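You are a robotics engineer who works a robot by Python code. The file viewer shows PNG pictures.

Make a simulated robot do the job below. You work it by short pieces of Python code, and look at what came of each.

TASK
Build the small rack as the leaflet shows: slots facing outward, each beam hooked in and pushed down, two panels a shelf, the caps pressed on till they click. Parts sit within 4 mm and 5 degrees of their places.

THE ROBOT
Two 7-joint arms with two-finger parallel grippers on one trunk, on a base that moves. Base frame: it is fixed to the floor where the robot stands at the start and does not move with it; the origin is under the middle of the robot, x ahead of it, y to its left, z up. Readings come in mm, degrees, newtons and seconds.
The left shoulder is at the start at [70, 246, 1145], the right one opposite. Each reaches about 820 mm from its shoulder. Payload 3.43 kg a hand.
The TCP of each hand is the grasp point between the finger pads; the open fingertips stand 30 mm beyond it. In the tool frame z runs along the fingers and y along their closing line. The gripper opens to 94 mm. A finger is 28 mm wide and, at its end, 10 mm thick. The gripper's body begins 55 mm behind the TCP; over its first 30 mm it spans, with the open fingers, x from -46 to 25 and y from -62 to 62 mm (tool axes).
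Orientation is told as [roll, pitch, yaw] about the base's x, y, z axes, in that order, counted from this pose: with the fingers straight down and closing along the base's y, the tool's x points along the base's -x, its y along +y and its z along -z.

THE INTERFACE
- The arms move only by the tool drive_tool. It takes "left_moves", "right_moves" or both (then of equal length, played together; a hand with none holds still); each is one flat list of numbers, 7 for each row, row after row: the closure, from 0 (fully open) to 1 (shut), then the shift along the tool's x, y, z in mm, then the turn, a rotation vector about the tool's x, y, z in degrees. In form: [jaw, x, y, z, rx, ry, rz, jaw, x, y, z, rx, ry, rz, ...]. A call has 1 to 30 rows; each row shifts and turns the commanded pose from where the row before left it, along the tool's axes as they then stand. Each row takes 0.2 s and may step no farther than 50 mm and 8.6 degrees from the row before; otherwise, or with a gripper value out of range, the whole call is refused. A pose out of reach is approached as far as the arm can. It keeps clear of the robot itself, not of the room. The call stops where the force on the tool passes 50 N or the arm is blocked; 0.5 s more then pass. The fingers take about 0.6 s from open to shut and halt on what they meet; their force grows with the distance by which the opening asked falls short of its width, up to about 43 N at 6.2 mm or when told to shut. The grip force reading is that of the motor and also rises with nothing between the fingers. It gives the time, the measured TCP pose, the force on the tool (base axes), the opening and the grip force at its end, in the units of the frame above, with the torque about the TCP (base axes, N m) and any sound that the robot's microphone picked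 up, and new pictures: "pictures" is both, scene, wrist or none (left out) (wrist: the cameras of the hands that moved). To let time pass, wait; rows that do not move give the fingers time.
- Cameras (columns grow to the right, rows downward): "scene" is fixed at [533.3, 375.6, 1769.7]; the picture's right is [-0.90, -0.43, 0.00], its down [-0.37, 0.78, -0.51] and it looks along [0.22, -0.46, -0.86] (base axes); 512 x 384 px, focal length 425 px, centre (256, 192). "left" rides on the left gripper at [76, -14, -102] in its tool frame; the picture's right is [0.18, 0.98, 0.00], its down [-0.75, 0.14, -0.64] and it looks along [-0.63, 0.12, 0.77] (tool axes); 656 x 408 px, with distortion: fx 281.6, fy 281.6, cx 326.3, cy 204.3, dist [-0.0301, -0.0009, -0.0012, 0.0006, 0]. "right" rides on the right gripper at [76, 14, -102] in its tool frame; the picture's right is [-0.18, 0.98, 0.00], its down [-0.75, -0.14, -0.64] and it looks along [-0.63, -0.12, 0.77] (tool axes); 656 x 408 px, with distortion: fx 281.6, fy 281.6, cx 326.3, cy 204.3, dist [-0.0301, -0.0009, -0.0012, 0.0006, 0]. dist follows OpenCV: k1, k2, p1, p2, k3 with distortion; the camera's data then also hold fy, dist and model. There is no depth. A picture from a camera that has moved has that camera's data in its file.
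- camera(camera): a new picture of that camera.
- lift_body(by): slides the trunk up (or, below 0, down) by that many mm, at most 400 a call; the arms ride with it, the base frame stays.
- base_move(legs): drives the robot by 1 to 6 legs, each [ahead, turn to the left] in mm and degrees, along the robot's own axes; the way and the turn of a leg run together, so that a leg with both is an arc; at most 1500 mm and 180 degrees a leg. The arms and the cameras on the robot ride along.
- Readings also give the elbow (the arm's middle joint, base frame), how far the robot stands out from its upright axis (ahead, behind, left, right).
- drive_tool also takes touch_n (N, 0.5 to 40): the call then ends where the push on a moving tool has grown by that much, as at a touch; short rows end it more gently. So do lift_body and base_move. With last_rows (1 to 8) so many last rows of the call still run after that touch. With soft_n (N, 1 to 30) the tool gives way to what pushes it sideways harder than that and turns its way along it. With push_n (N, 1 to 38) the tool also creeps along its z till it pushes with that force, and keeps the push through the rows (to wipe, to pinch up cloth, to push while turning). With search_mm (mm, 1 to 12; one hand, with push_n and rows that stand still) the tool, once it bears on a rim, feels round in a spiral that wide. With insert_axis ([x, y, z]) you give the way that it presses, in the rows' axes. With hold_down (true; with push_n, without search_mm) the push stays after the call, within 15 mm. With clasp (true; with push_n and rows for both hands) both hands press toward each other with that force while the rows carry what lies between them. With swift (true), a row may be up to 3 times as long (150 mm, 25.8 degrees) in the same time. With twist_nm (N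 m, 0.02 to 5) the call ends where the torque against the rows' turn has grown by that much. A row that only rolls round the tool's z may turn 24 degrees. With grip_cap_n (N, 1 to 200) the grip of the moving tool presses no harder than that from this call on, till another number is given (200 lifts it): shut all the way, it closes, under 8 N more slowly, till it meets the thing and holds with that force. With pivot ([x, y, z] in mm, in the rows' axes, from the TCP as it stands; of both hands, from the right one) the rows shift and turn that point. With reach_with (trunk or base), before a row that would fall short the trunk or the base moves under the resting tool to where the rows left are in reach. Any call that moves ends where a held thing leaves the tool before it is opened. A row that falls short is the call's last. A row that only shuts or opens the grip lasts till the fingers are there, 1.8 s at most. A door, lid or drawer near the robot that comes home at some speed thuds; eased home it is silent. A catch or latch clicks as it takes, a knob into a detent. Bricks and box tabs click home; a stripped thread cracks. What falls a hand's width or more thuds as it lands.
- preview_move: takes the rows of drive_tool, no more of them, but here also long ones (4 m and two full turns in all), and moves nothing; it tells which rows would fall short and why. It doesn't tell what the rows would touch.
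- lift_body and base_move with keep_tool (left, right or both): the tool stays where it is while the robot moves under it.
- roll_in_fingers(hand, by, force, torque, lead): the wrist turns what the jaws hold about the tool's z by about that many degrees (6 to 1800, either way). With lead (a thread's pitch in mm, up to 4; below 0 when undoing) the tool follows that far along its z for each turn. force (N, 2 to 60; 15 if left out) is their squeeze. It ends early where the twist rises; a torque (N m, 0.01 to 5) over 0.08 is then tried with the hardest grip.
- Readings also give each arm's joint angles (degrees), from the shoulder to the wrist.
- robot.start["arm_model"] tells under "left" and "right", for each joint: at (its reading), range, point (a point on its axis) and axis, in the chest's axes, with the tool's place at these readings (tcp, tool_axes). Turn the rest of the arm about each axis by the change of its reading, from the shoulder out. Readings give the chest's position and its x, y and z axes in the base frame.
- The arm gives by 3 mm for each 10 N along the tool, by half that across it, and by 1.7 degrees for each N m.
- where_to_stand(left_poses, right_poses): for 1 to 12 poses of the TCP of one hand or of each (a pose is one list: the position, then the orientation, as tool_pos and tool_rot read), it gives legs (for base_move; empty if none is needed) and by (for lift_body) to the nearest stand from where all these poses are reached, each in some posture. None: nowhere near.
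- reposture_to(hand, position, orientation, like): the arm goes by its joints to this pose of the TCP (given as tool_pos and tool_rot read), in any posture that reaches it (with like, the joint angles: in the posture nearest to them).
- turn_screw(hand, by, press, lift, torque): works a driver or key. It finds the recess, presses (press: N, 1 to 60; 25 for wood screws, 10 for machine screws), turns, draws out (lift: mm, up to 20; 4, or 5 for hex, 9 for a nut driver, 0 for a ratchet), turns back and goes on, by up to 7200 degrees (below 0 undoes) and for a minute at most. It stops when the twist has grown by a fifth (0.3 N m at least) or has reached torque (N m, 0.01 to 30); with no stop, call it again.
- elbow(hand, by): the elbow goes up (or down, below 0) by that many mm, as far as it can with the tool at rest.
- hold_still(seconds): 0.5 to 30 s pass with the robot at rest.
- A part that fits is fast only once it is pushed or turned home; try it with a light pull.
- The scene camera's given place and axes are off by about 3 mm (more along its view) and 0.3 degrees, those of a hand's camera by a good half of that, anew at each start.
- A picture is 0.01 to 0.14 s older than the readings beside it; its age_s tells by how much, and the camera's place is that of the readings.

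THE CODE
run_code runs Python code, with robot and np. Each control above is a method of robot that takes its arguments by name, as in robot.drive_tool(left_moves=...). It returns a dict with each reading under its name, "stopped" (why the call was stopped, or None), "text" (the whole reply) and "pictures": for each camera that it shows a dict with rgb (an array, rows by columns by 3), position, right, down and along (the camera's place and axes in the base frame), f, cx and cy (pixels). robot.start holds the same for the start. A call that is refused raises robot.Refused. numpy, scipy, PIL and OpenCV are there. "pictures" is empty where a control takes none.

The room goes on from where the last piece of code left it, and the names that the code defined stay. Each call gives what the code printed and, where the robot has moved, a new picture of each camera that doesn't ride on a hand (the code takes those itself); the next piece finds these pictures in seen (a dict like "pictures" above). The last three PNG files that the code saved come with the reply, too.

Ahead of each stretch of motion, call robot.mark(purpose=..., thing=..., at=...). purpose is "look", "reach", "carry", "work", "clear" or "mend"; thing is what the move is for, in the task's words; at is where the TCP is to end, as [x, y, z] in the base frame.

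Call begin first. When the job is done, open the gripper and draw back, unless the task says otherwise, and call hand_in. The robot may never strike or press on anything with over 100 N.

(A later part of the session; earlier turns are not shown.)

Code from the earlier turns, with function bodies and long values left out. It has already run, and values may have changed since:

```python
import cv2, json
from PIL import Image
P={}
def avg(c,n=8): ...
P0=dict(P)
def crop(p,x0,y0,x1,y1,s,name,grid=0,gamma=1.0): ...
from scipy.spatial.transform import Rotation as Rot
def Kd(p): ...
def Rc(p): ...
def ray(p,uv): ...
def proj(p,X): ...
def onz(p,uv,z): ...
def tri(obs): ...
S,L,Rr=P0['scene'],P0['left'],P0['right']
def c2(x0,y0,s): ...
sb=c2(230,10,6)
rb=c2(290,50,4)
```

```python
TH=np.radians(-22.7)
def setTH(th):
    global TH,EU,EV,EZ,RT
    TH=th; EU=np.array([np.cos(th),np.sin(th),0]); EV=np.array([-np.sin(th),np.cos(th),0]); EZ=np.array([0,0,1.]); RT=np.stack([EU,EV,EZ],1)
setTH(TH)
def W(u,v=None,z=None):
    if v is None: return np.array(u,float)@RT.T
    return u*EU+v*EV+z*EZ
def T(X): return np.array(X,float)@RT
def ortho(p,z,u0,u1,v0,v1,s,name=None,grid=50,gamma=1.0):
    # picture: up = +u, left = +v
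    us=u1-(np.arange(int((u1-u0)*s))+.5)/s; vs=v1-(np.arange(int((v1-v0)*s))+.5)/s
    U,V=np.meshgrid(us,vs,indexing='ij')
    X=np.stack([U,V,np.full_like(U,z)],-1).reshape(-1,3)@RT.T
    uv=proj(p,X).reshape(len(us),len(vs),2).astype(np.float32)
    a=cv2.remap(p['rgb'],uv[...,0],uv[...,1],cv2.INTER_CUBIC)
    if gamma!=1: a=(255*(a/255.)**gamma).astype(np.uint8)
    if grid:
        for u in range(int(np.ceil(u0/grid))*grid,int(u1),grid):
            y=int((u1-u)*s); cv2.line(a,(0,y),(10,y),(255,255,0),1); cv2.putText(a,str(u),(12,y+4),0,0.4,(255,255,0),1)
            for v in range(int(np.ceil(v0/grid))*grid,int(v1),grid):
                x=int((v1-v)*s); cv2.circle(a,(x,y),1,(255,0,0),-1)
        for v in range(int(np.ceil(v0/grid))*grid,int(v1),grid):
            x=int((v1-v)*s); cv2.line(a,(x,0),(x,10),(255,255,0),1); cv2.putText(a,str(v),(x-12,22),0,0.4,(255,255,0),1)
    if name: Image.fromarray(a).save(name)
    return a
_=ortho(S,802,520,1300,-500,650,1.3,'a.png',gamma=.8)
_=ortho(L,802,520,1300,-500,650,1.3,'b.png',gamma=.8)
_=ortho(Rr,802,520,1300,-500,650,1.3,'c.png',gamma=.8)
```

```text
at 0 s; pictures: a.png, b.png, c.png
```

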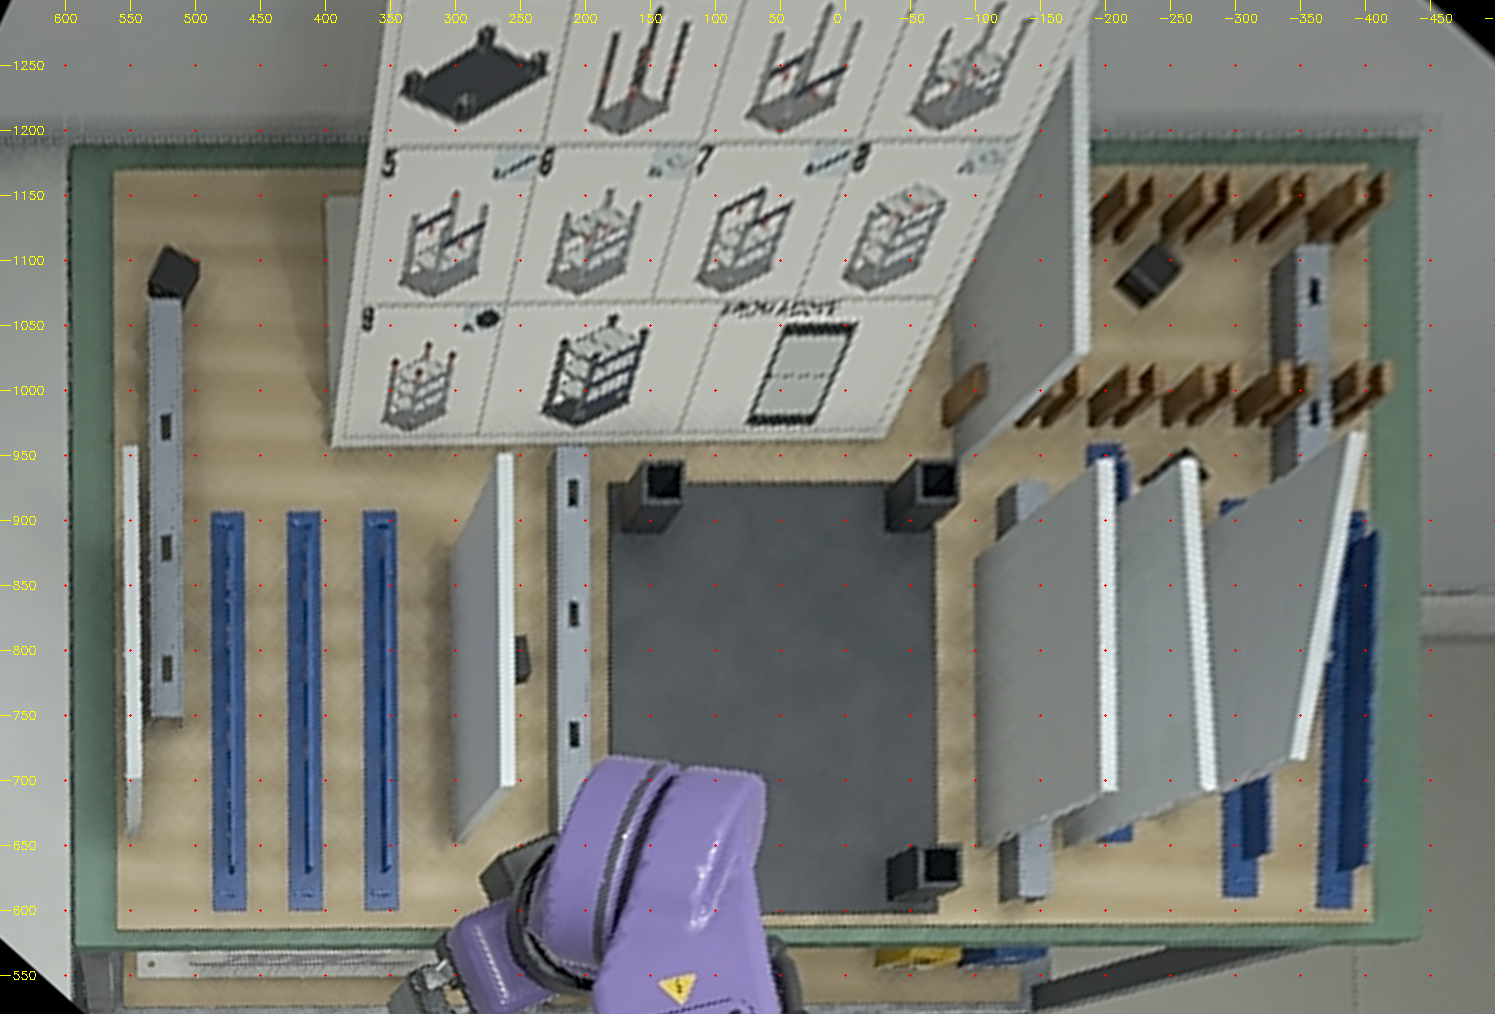

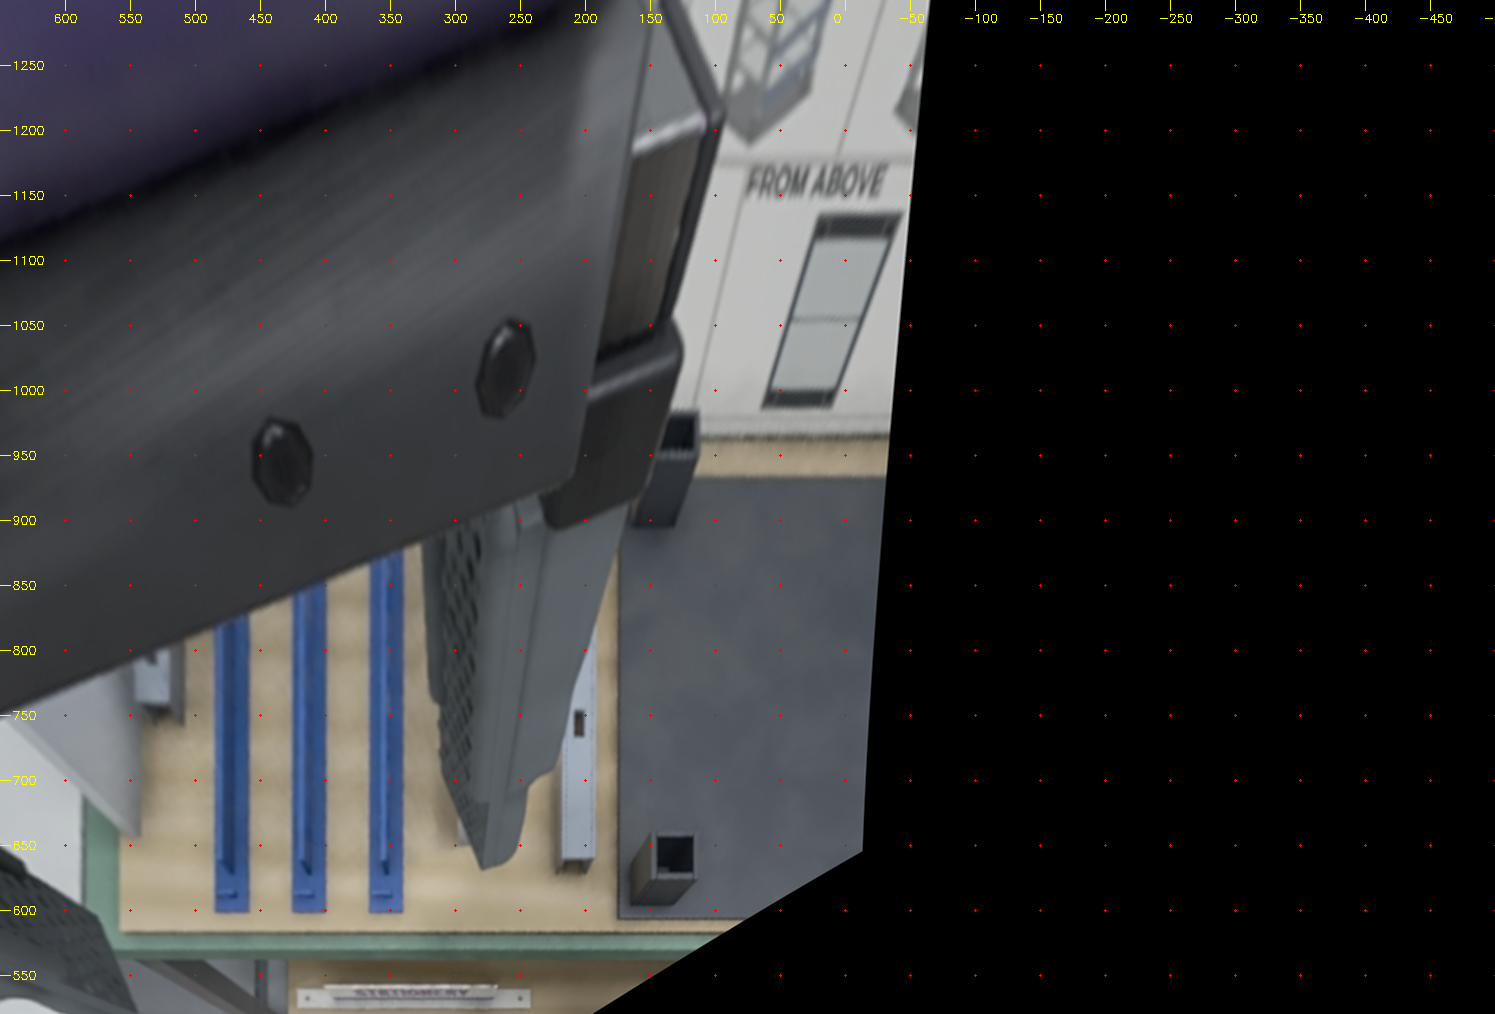

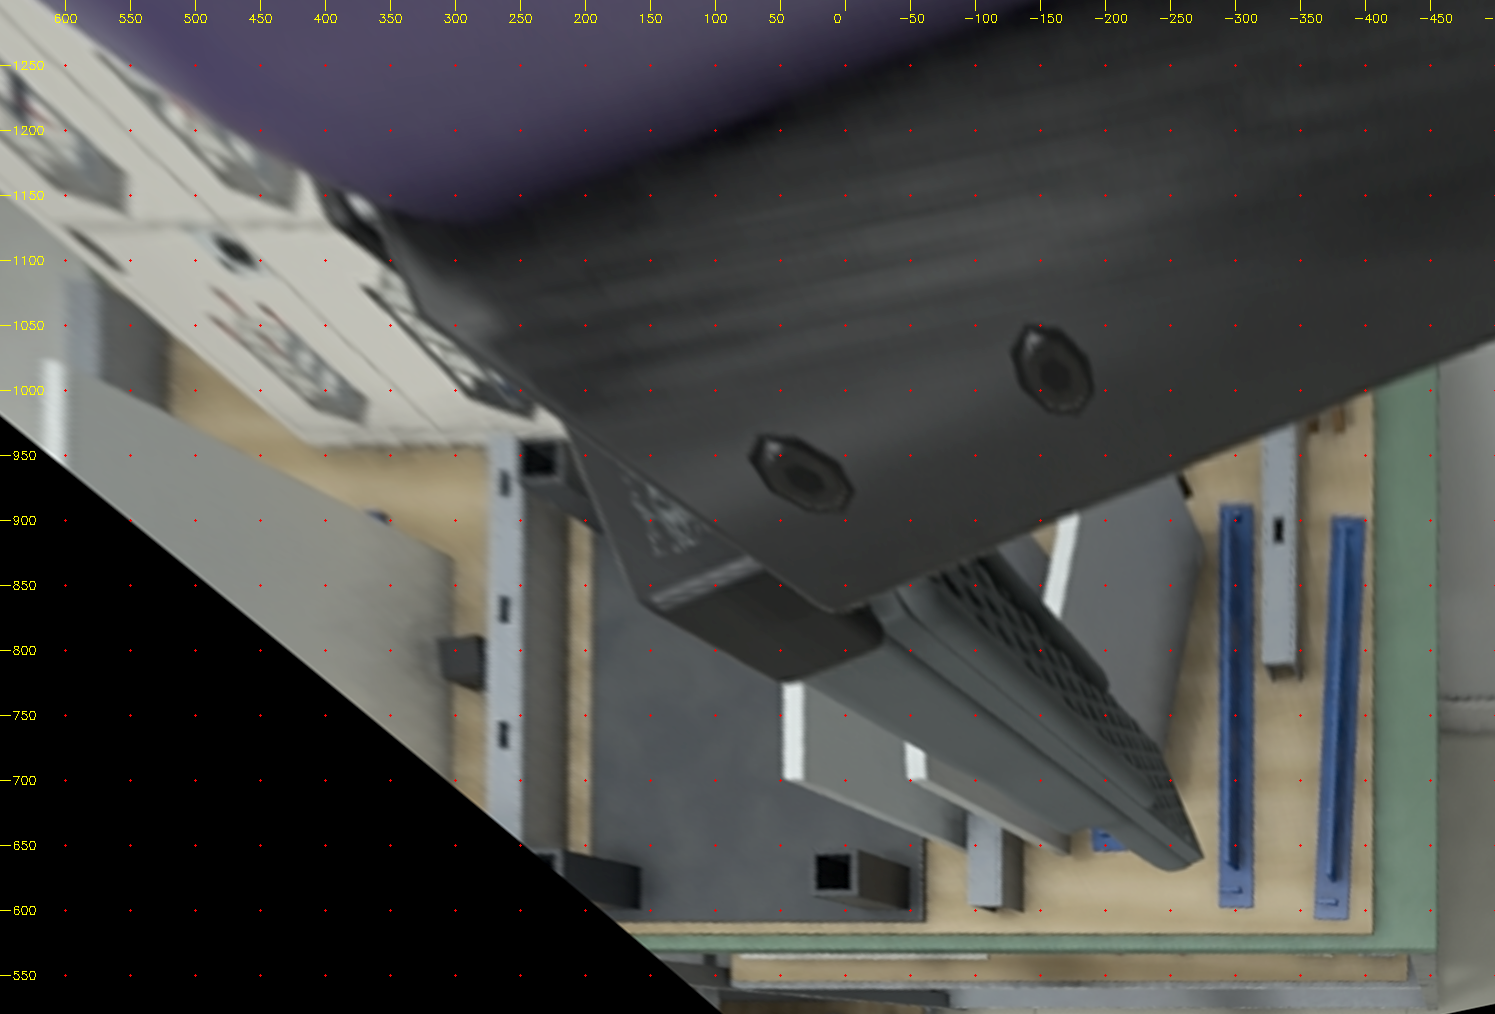

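```python
import time
crop(S,330,250,512,384,7,'a.png',10,0.7)
a=ortho(L,803,585,690,325,500,7,None,10,0.8)
b=ortho(Rr,803,585,690,-425,-250,7,None,10,0.8)
Image.fromarray(np.vstack([a,b])).save('b.png')
crop(S,150,200,460,384,4,'c.png',10,0.8)
am=robot.start['arm_model']['left']
pts=np.array(am['point']);print(np.linalg.norm(np.diff(pts,axis=0),axis=1), np.linalg.norm(pts[3]-pts[1]),np.linalg.norm(pts[5]-pts[3]))
```

```text
[ 69.3  86.9 204.9 111.  227.4  55. ] 291.1468358062646 335.7331827508267
at 0 s; pictures: a.png, b.png, c.png
```

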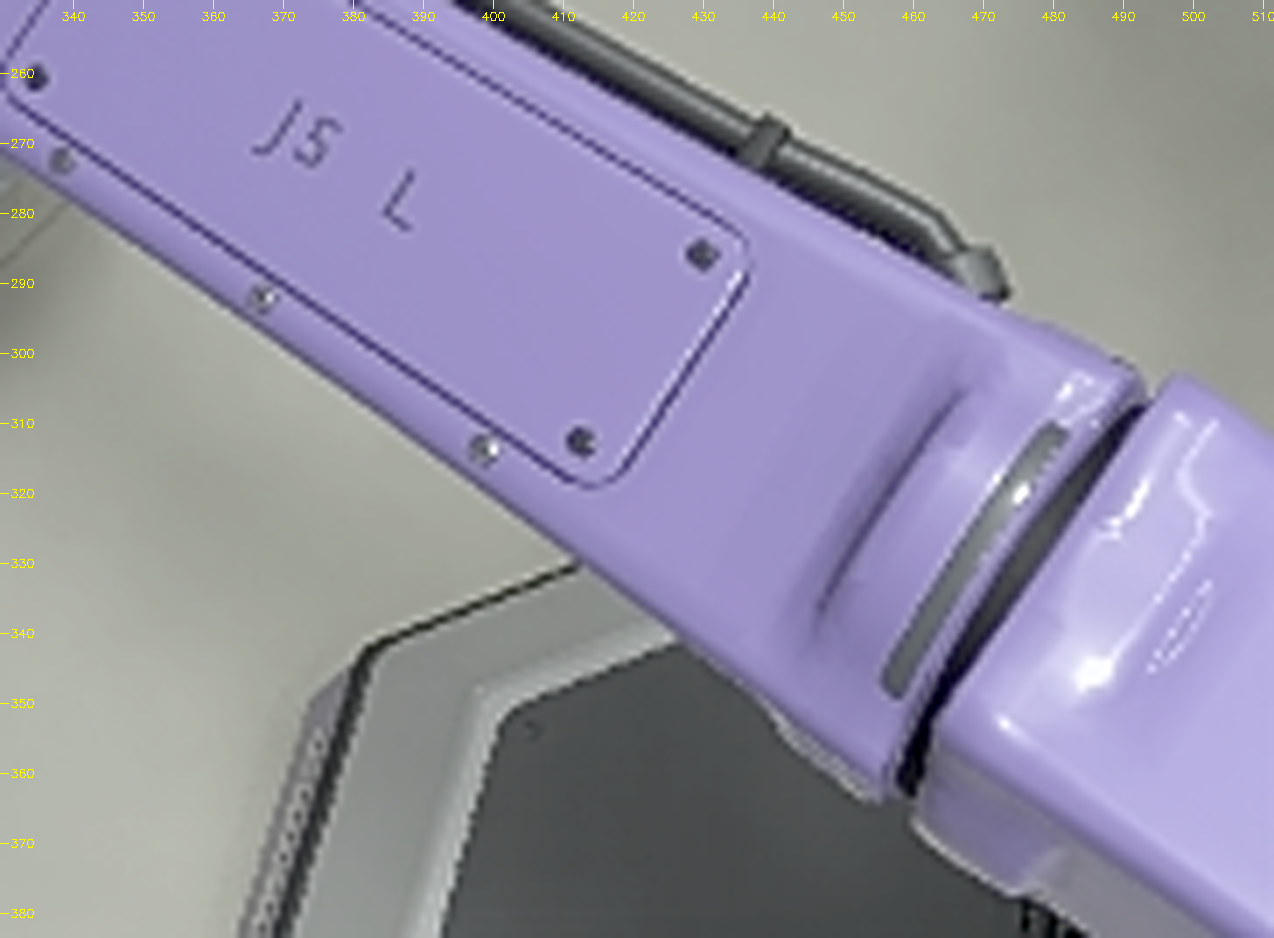

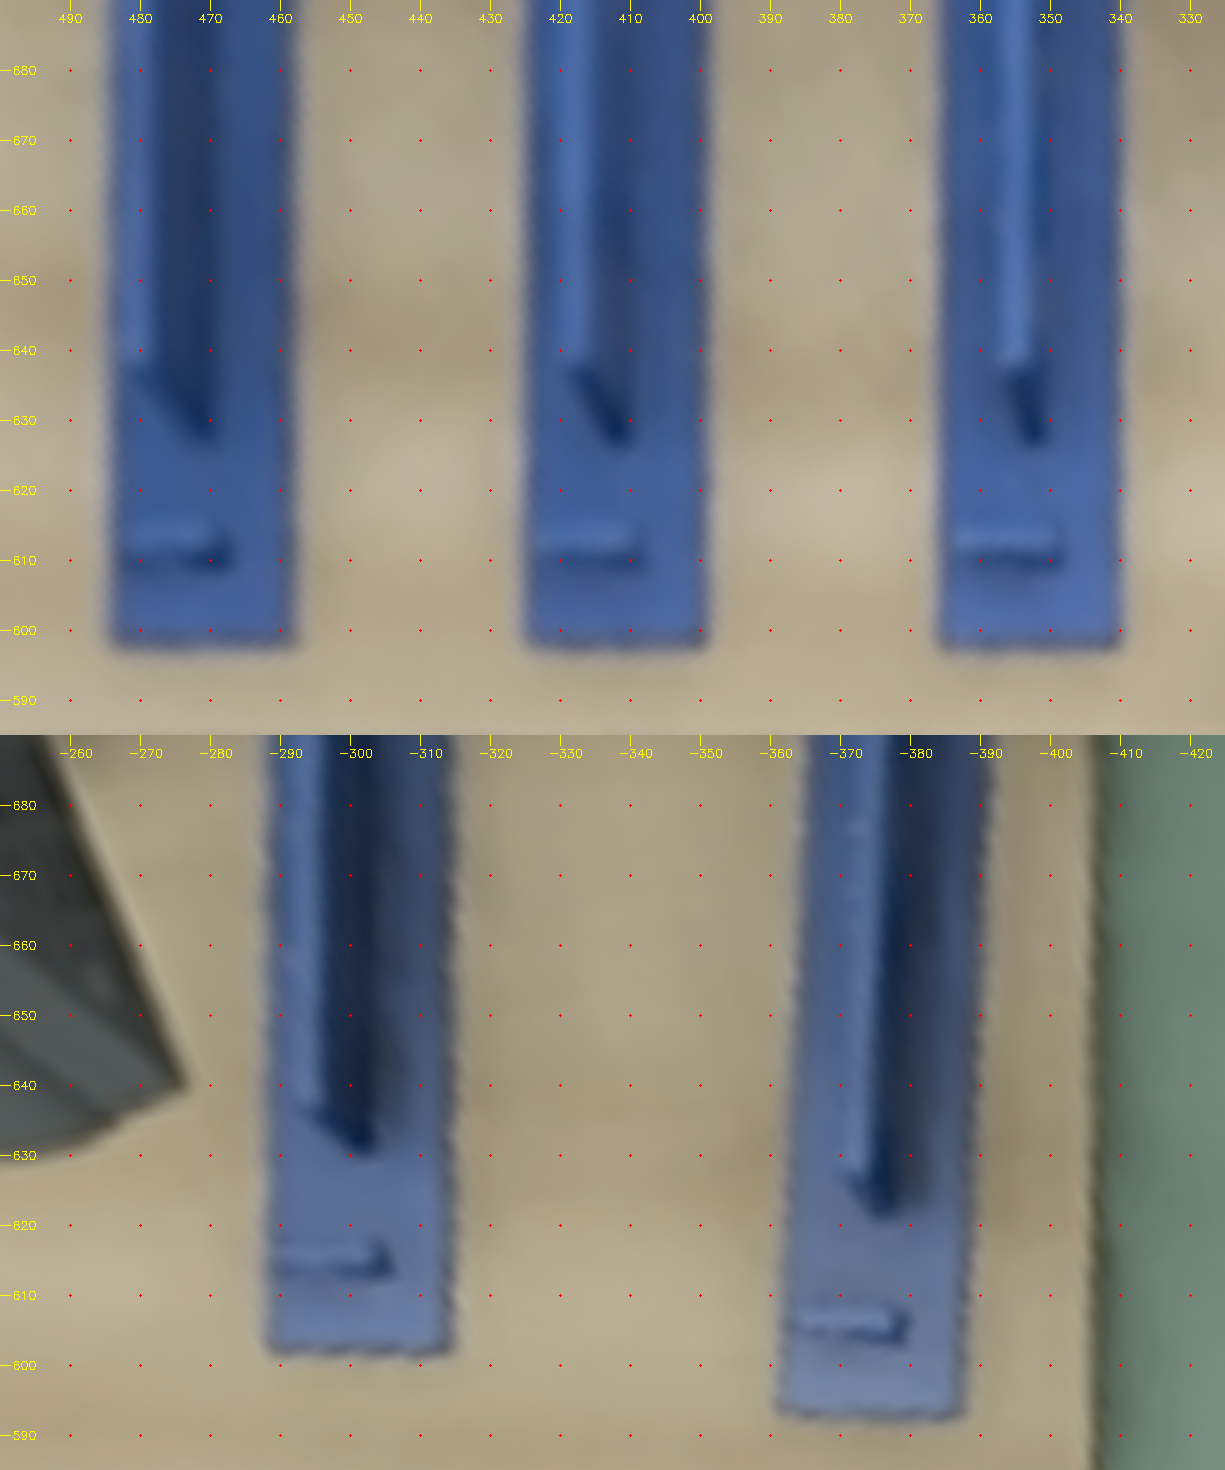

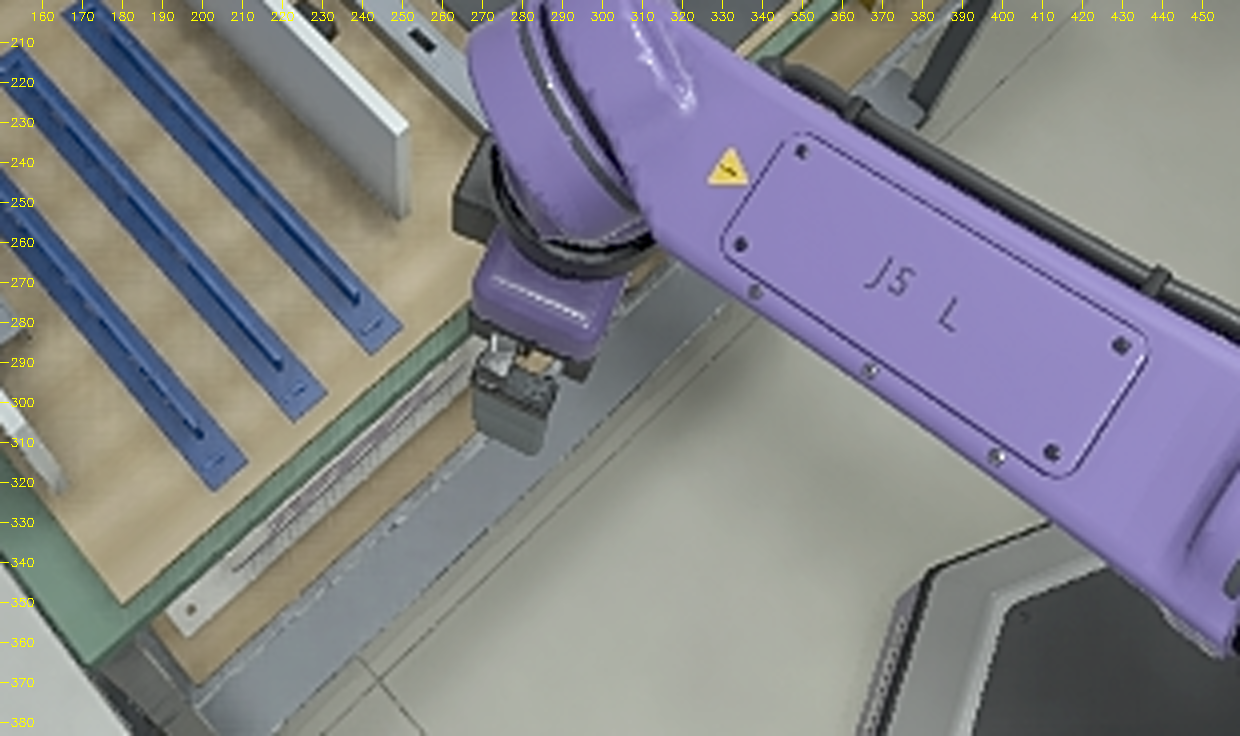

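```python
for z in (100,200,250,300,350):
    print(z,[onz(S,q,z)[:2] for q in [(382,342),(412,330),(368,384),(374,349),(363,384)]])
# under-bench edges
sc=c2(150,200,4)
for nm,q in [('green',(92,665)),('shelf corner',(200,685)),('low shelf',(280,735)),('low shelf r',(900,130)),('leg r',(922,125))]:
    print(nm,[T(onz(S,sc(*q),z)) for z in (0,150,450,650,800)])
la=c2(90,0,4)
print(T(tri([(S,sc(200,685)),(L,la(1105,407))])[0]))
crop(L,330,0,656,408,3,'a.png',20)
crop(S,0,0,512,384,2,'b.png',20,1.0)
help(robot.preview_move); help(robot.where_to_stand)
```

```text
100 [array([ 245.4, -125.6]), array([ 154.8, -217.7]), array([248.2,  36.6]), array([265.1, -88.4]), array([264.5,  44.4])]
200 [array([262.7, -95.6]), array([ 177.5, -182.1]), array([265.3,  56.9]), array([281.1, -60.6]), array([280.6,  64.2])]
250 [array([271.3, -80.6]), array([ 188.8, -164.4]), array([273.8,  67.1]), array([289.2, -46.7]), array([288.6,  74.1])]
300 [array([279.9, -65.6]), array([ 200.1, -146.6]), array([282.4,  77.2]), array([297.2, -32.8]), array([296.7,  84. ])]
350 [array([288.5, -50.6]), array([ 211.5, -128.8]), array([290.9,  87.4]), array([305.2, -18.9]), array([304.7,  94. ])]
green [array([757.3, 621.3,   0. ]), array([722.5, 615.4, 150. ]), array([653. , 603.7, 450. ]), array([606.6, 595.9, 650. ]), array([571.8, 590.1, 800. ])]
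shelf corner [array([672.9, 554.1,   0. ]), array([645.2, 554. , 150. ]), array([590. , 553.7, 450. ]), array([553.2, 553.5, 650. ]), array([525.6, 553.3, 800. ])]
low shelf [array([586.8, 524.6,   0. ]), array([566.5, 527. , 150. ]), array([525.9, 531.7, 450. ]), array([498.8, 534.8, 650. ]), array([478.4, 537.1, 800. ])]
low shelf r [array([ 605.4, -407.1,    0. ]), array([ 583.5, -325.8,  150. ]), array([ 539.7, -163.1,  450. ]), array([510.5, -54.7, 650. ]), array([488.6,  26.6, 800. ])]
leg r [array([ 592.7, -430.7,    0. ]), array([ 571.9, -347.4,  150. ]), array([ 530.3, -180.8,  450. ]), array([502.5, -69.7, 650. ]), array([481.7,  13.7, 800. ])]
[599.5 553.7 400.9]
Help on function call in module __main__:

call(**given)

Help on function call in module __main__:

call(**given)
at 0 s; pictures: a.png, b.png
```

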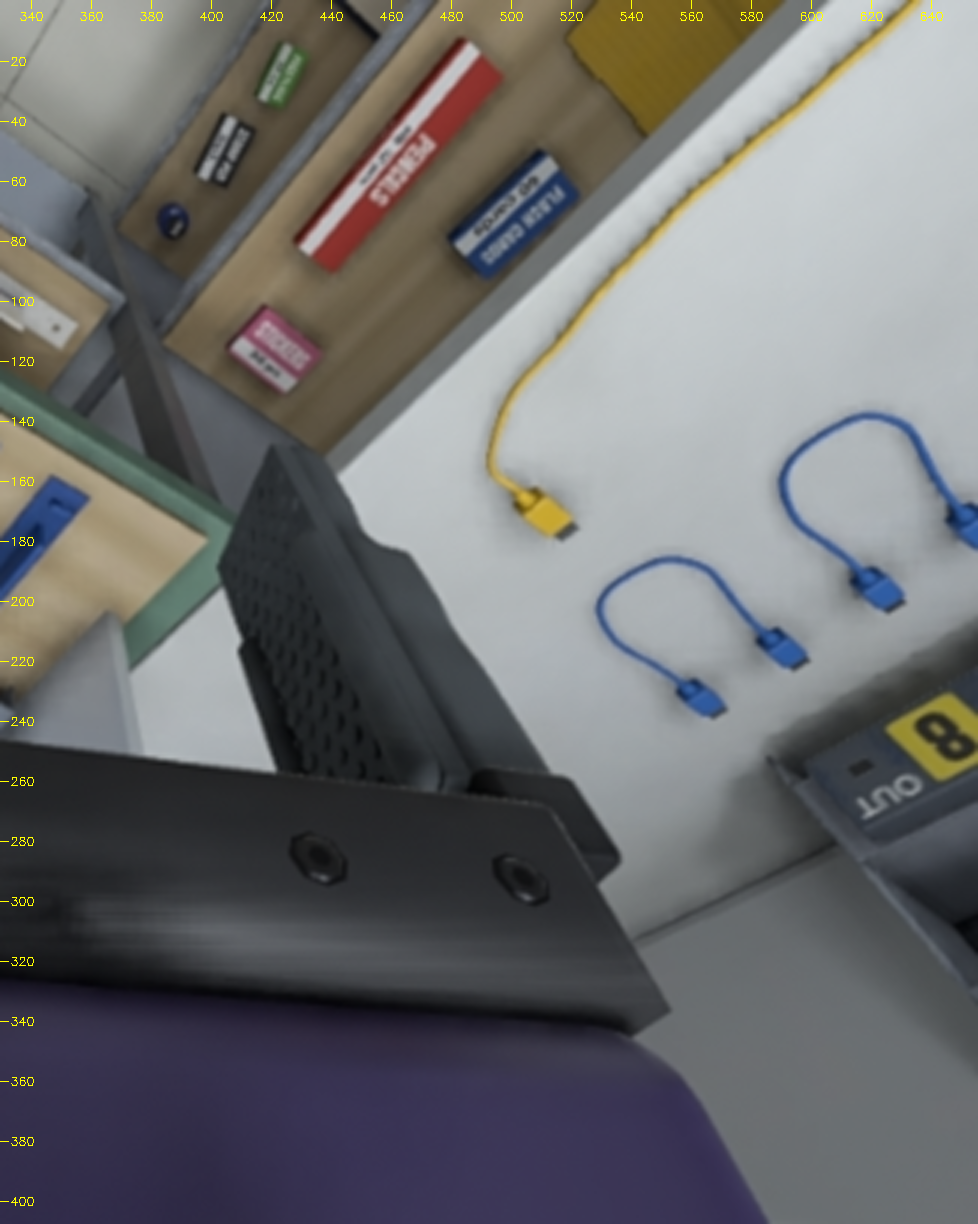

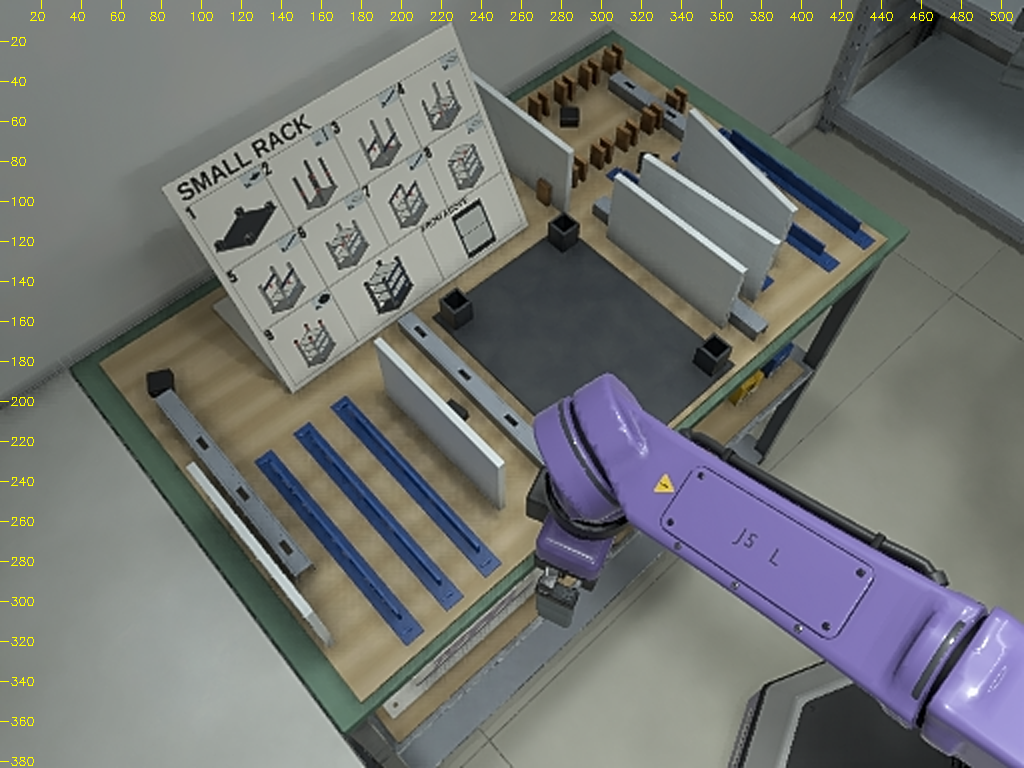

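```python
AM=robot.start['arm_model']
R0=np.diag([-1.,1,-1])
def rpy2R(rpy): return Rot.from_euler('xyz',rpy,degrees=True).as_matrix()@R0
def R2rpy(R): return Rot.from_matrix(R@R0.T).as_euler('xyz',degrees=True)
def fk(h,q):
    m=AM[h]; R=np.eye(3); t=np.zeros(3); pts=[];axs=[];Rs=[]
    for i in range(7):
        a=np.array(m['axis'][i]);a=a/np.linalg.norm(a);p=np.array(m['point'][i])
        pts.append(R@p+t);axs.append(R@a)
        Ri=Rot.from_rotvec(a*np.radians(q[i]-m['at'][i])).as_matrix()
        t=R@(p-Ri@p)+t; R=R@Ri; Rs.append(R)
    ta=np.array(m['tool_axes']).T
    return R@np.array(m['tcp'])+t, R@ta, np.array(pts), np.array(axs)
def draw(p,polys,x0,y0,x1,y1,s,name=None,gamma=1.0,grid=10,pts=()):
    crop(p,x0,y0,x1,y1,s,'_t.png',grid,gamma); a=np.array(Image.open('_t.png'))
    import os; os.remove('_t.png')
    for pl,col in polys:
        pl=np.array(pl,float)
        dense=np.vstack([np.linspace(pl[i],pl[i+1],12) for i in range(len(pl)-1)])
        uv=proj(p,dense); ok=uv[:,0]>-9e3
        q=((uv-[x0,y0]+.5)*s-.5)
        for i in range(len(q)-1):
            if ok[i] and ok[i+1]: cv2.line(a,tuple(np.round(q[i]*8).astype(int)),tuple(np.round(q[i+1]*8).astype(int)),col,1,cv2.LINE_AA,3)
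    for X,col in pts:
        q=(proj(p,X)[0]-[x0,y0]+.5)*s-.5; cv2.circle(a,tuple(np.round(q).astype(int)),3,col,1)
    if name: Image.fromarray(a).save(name)
    return a
def boxpoly(c,R,lo,hi,col=(255,0,0)):
    c=np.array(c,float);V=lambda i,j,k:c+R@np.array([(lo,hi)[i][0],(lo,hi)[j][1],(lo,hi)[k][2]])
    return [([V(0,0,0),V(1,0,0),V(1,1,0),V(0,1,0),V(0,0,0),V(0,0,1),V(1,0,1),V(1,1,1),V(0,1,1),V(0,0,1)],col)]+[([V(i,j,0),V(i,j,1)],col) for i,j in((1,0),(1,1),(0,1))]
def circ(c,ax,r,col=(0,255,0)):
    ax=ax/np.linalg.norm(ax);a=np.cross(ax,[.3,.5,.8]);a/=np.linalg.norm(a);b=np.cross(ax,a)
    return [([c+r*(np.cos(t)*a+np.sin(t)*b) for t in np.linspace(0,2*np.pi,25)],col)]
tp,Rt,pts,axs=fk('left',AM['left']['at']); C=np.array([0,0,1145.])
pl=[(list(pts+C)+[tp+C],(255,255,0)),([pts[5]+C-80*axs[5],pts[5]+C+80*axs[5]],(0,255,255))]
pl+=boxpoly(tp+C,Rt,(-46,-62,-85),(25,62,-55))+circ(pts[6]+C,axs[6],35)+circ(pts[5]+C+0*axs[5],axs[5],40)+circ(pts[4]+C,axs[4],40)
_=draw(S,pl,240,170,512,384,5,'a.png',pts=[(L['position'],(255,0,255)),(pts[5]+C,(255,0,0))])
crop(S,255,180,335,320,10,'b.png',10,0.7)
# bar ends as the hand camera sees them (tool frame)
for uv in [(146,224),(514,268),(553,337),(97,294),(105,311),(542,345)]:
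    o,v=ray(L,uv); o=Rt.T@(o-tp-C); v=Rt.T@v
    print(uv,[o+v*(x-o[0])/v[0] for x in (25,)],o+v*(-55-o[2])/v[2])
```

```text
(146, 224) [array([ 25. , -46.8, -57.7])] [ 22.  -48.7 -55. ]
(514, 268) [array([ 25. ,  45.1, -57.3])] [ 22.5  48.1 -55. ]
(553, 337) [array([ 25. ,  44.3, -75.9])] [-14.   90.3 -55. ]
(97, 294) [array([ 25. , -47. , -75.7])] [-13.3 -71.6 -55. ]
(105, 311) [array([ 25. , -44. , -78.6])] [-24.  -72.5 -55. ]
(542, 345) [array([ 25. ,  40.3, -77.8])] [-21.   90.7 -55. ]
at 0 s; pictures: a.png, b.png
```

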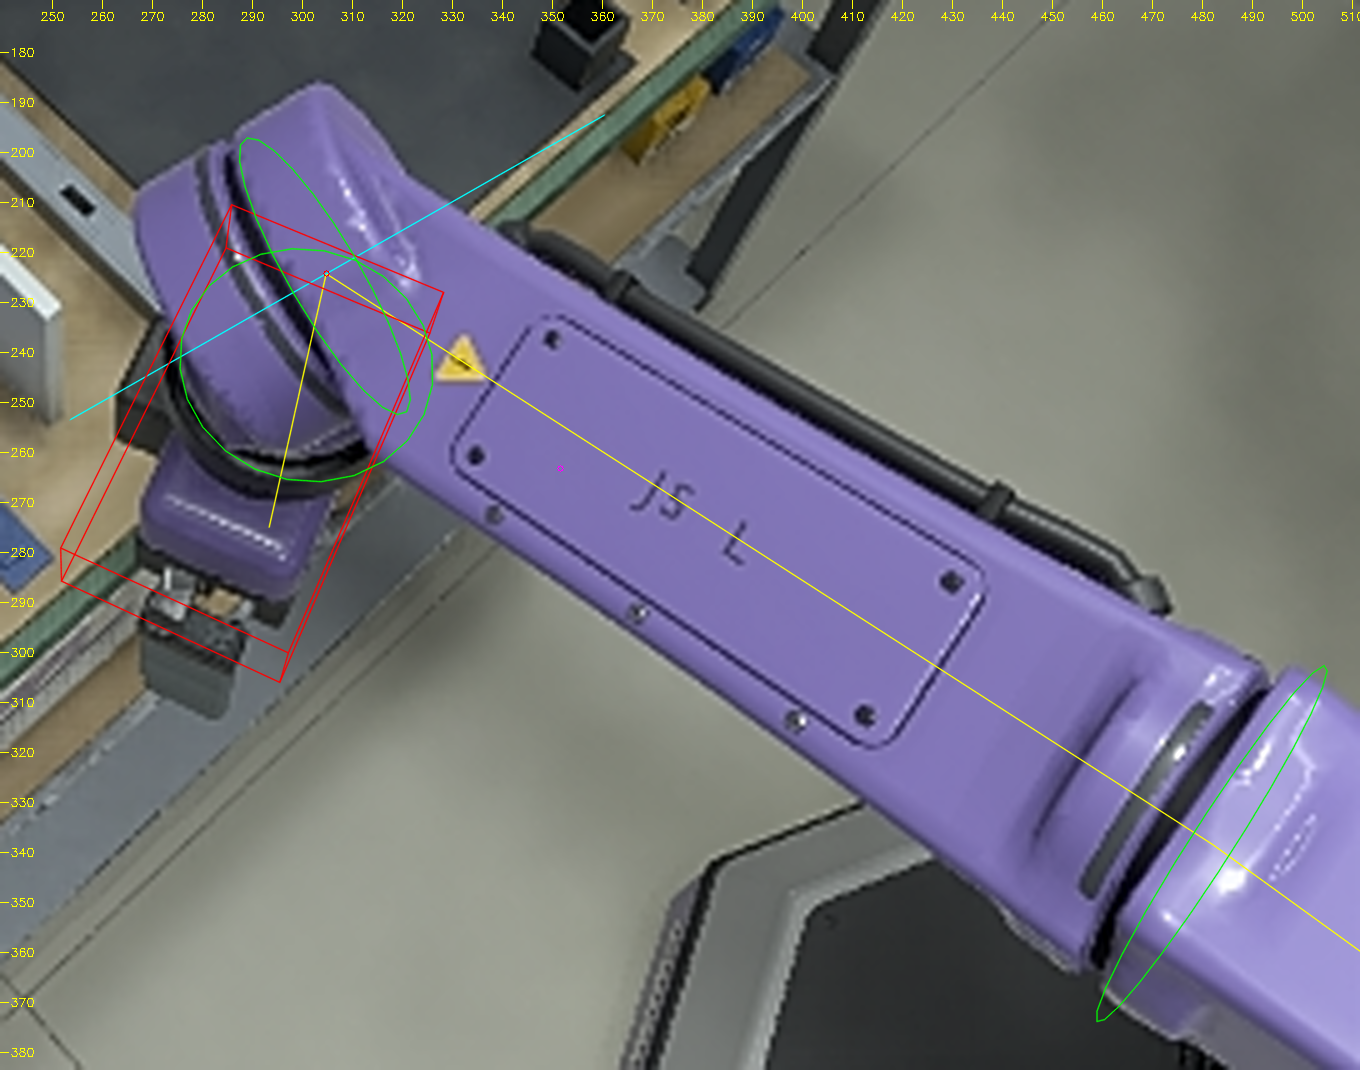

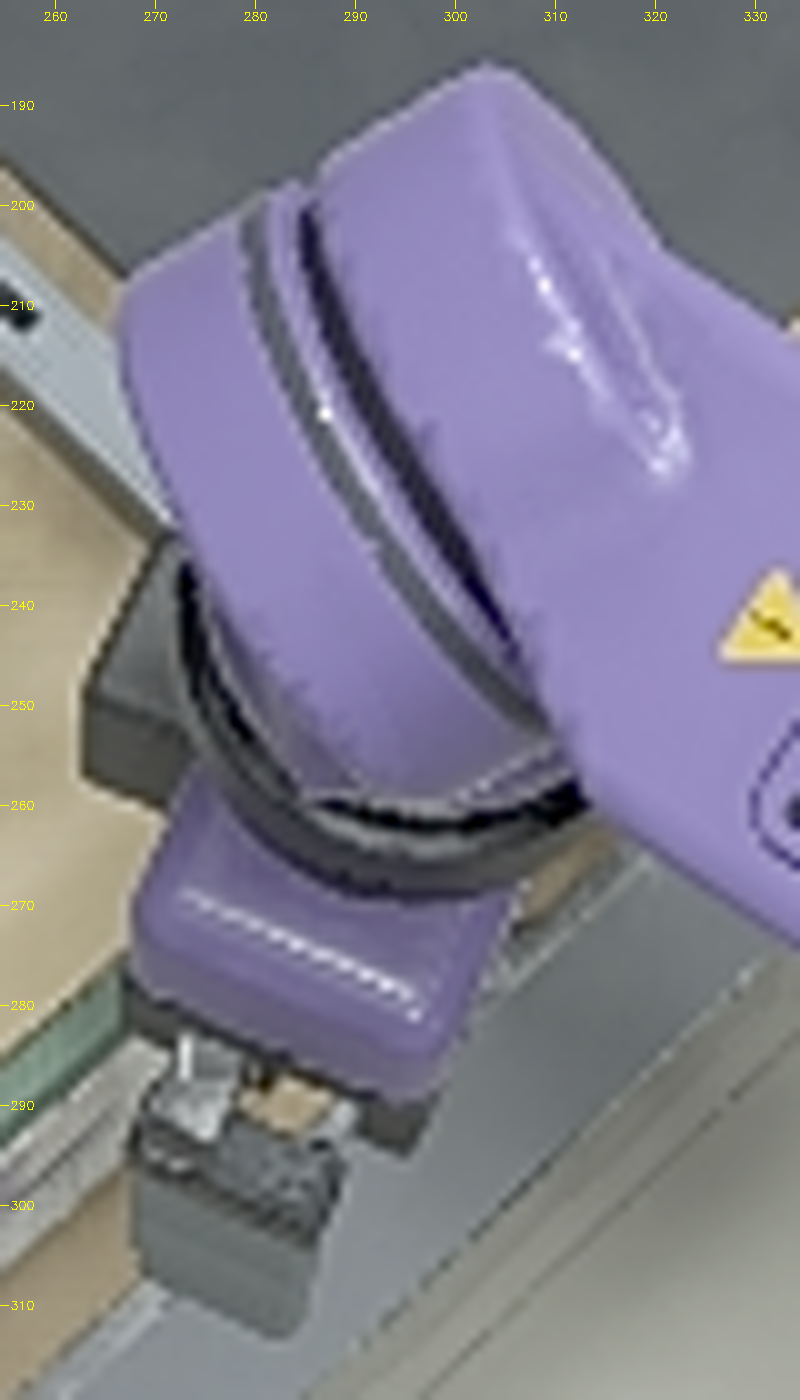

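```python
import pickle
PICS=[]; LOG=[]; ST=dict(robot.start)
def upd(r):
    global ST
    for k,v in r.items():
        if k not in('pictures',): ST[k]=v
    LOG.append({k:v for k,v in r.items() if k!='pictures'})
    return r
def pose(h): return np.array(ST[h+'_tool_pos'],float), rpy2R(ST[h+'_tool_rot'])
def snap(c,n=5,tag=''):
    p=avg(c,n); p.pop('fl'); p['cam']=c; p['tag']=tag; p['id']=len(PICS)
    p['st']={k:v for k,v in ST.items() if k not in('pictures','arm_model','text')}
    PICS.append(p); return p
for c in ['scene','left','right']:
    p=P0[c]; p['cam']=c; p['id']=len(PICS); p['tag']='start'; p['st']={k:v for k,v in ST.items() if k not in('pictures','arm_model','text')}; PICS.append(p)
def show(p,name,s=2,gamma=.85): crop(p,0,0,p['rgb'].shape[1],p['rgb'].shape[0],s,name,20,gamma)
def rep(h=None):
    for k in ([h] if h else ['left','right']):
        p,R=pose(k)
        print(k,'uvz',T(p),'z',np.round(T(R[:,2]),3).tolist(),'x',np.round(T(R[:,0]),3).tolist(),'F',T(ST[k+'_wrist_force']),'M',np.round(T(ST[k+'_moment']),2).tolist(),'open',ST[k+'_opening'],ST[k+'_grasp_force'],'q',ST[k+'_joint angles'])
    x,y,hd=ST['robot x, y, heading']
    print('t',ST['t'],'base',T([x,y,0])[:2],round(hd-np.degrees(TH),1),'chest z',ST['chest position'][2],'stopped',ST['stopped'])
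print(T(onz(S,(415,62),0)),T(onz(S,(510,120),100)))
robot.mark(purpose='reach',thing='post left of the base plate',at=[726,131,1092])
r=upd(robot.base_move(legs=[[146,0]])); print(r['text'])
l1=snap('left');r1=snap('right');s1=snap('scene')
show(l1,'a.png');show(r1,'b.png')
```

```text
[ 1163.5 -1436.8     0. ] [  539.1 -1346.3   100. ]
t: 1.8
left_tool_pos: [730.3, 131.7, 1091.8]
left_tool_rot: [-0.1, 0.1, -0.1]
left_wrist_force: [0.6, 0.3, 0.2]
left_moment: [0.0, 0.02, -0.01]
left_opening: 94.2
left_grasp_force: 0.1
left_joint angles: [142.0, 0.2, 20.0, 71.7, 12.1, -86.1, 44.9]
left_elbow: [416.7, 235.6, 1355.5]
right_tool_pos: [500.8, -624.8, 1142.3]
right_tool_rot: [0.1, 0.1, -0.1]
right_wrist_force: [0.3, 0.3, 0.3]
right_moment: [0.0, 0.05, 0.01]
right_opening: 93.9
right_grasp_force: 0.1
right_joint angles: [154.1, 11.4, -61.2, 82.5, 44.5, -90.3, -38.3]
right_elbow: [350.6, -327.4, 1387.5]
trunk travel left (down, up): [-725.0, 115.0]
robot x, y, heading: [144.6, -0.8, 0.1]
stands out: [643.0, 272.0, 309.0, 687.0]
chest position: [148.0, 0.3, 1144.8]
chest axes: [[1.0, -0.0017, -0.0019], [0.0017, 1.0, 0.0003], [0.0019, -0.0003, 1.0]]
at 2 s; pictures: scene, a.png, b.png
```

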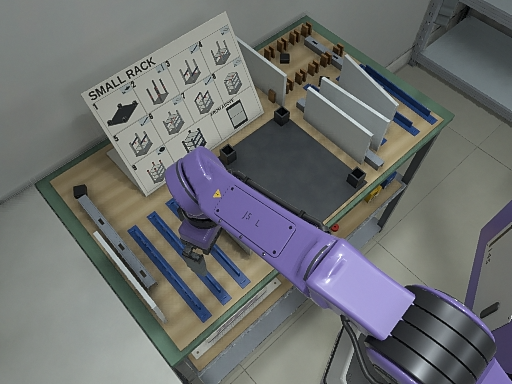

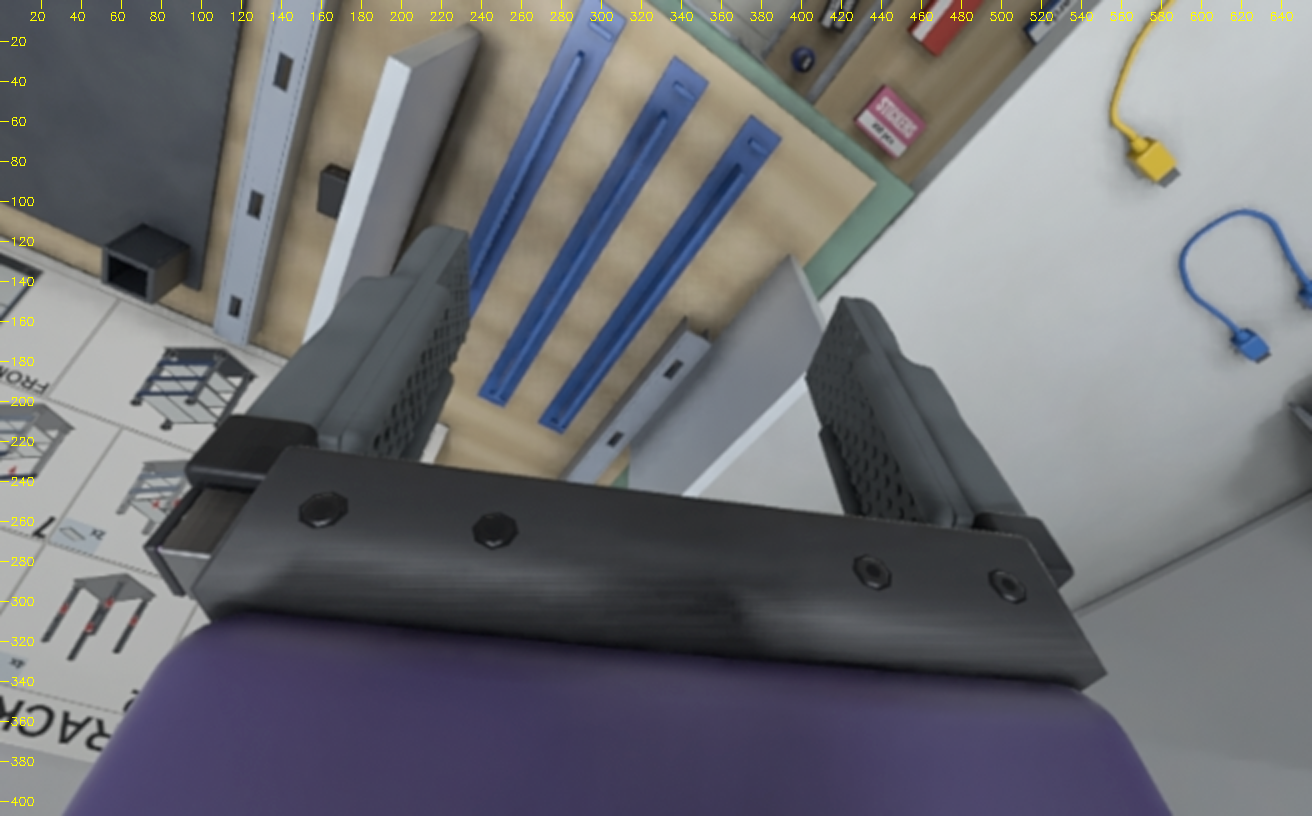

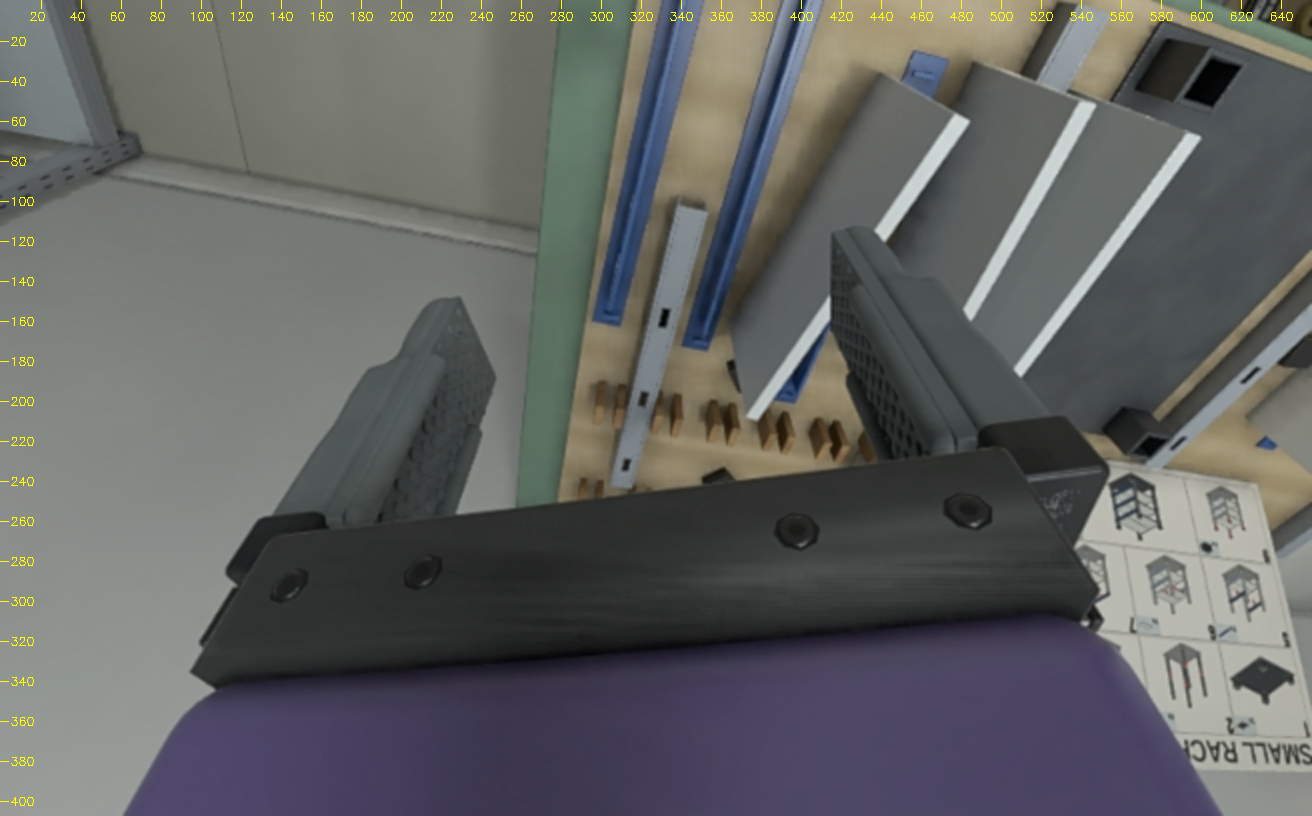

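```python
robot.mark(purpose='reach',thing='post left of the base plate',at=[808,-293,1092])
r=upd(robot.base_move(legs=[[132,-37.7]])); print(r['text']); rep()
l2=snap('left');r2=snap('right');s2=snap('scene')
show(l2,'a.png');show(r2,'b.png');show(s2,'c.png',3)
```

```text
t: 4.4
left_tool_pos: [808.8, -295.9, 1092.2]
left_tool_rot: [0.1, 0.0, -38.1]
left_wrist_force: [-0.2, 0.9, 0.1]
left_moment: [0.0, 0.01, -0.01]
left_opening: 94.2
left_grasp_force: 0.0
left_joint angles: [142.0, 0.2, 20.0, 71.7, 12.1, -86.1, 44.9]
left_elbow: [627.9, -24.6, 1357.2]
right_tool_pos: [163.4, -750.7, 1142.5]
right_tool_rot: [0.1, 0.0, -38.1]
right_wrist_force: [-0.5, 0.0, 0.8]
right_moment: [0.0, 0.0, 0.02]
right_opening: 93.9
right_grasp_force: 0.1
right_joint angles: [154.2, 11.3, -61.2, 82.6, 44.5, -90.2, -38.3]
right_elbow: [230.7, -428.5, 1387.7]
trunk travel left (down, up): [-725.0, 115.0]
robot x, y, heading: [271.0, -42.4, -38.4]
stands out: [641.0, 272.0, 309.0, 687.0]
chest position: [269.7, -42.1, 1145.0]
chest axes: [[0.7881, -0.6155, -0.0003], [0.6155, 0.7881, 0.0007], [-0.0002, -0.0007, 1.0]]
left uvz [ 860.3   39.1 1092.2] z [0.0, 0.002, -1.0] x [-0.964, 0.266, 0.0] F [-0.5  0.8  0.1] M [-0.0, 0.01, -0.01] open 94.2 0.0 q [142.0, 0.2, 20.0, 71.7, 12.1, -86.1, 44.9]
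right uvz [ 440.4 -629.5 1142.5] z [0.0, 0.002, -1.0] x [-0.964, 0.266, 0.0] F [-0.5 -0.2  0.8] M [0.0, 0.0, 0.02] open 93.9 0.1 q [154.2, 11.3, -61.2, 82.6, 44.5, -90.2, -38.3]
t 4.4 base [266.4  65.5] -15.7 chest z 1145.0 stopped None
at 4 s; pictures: scene, a.png, b.png, c.png
```

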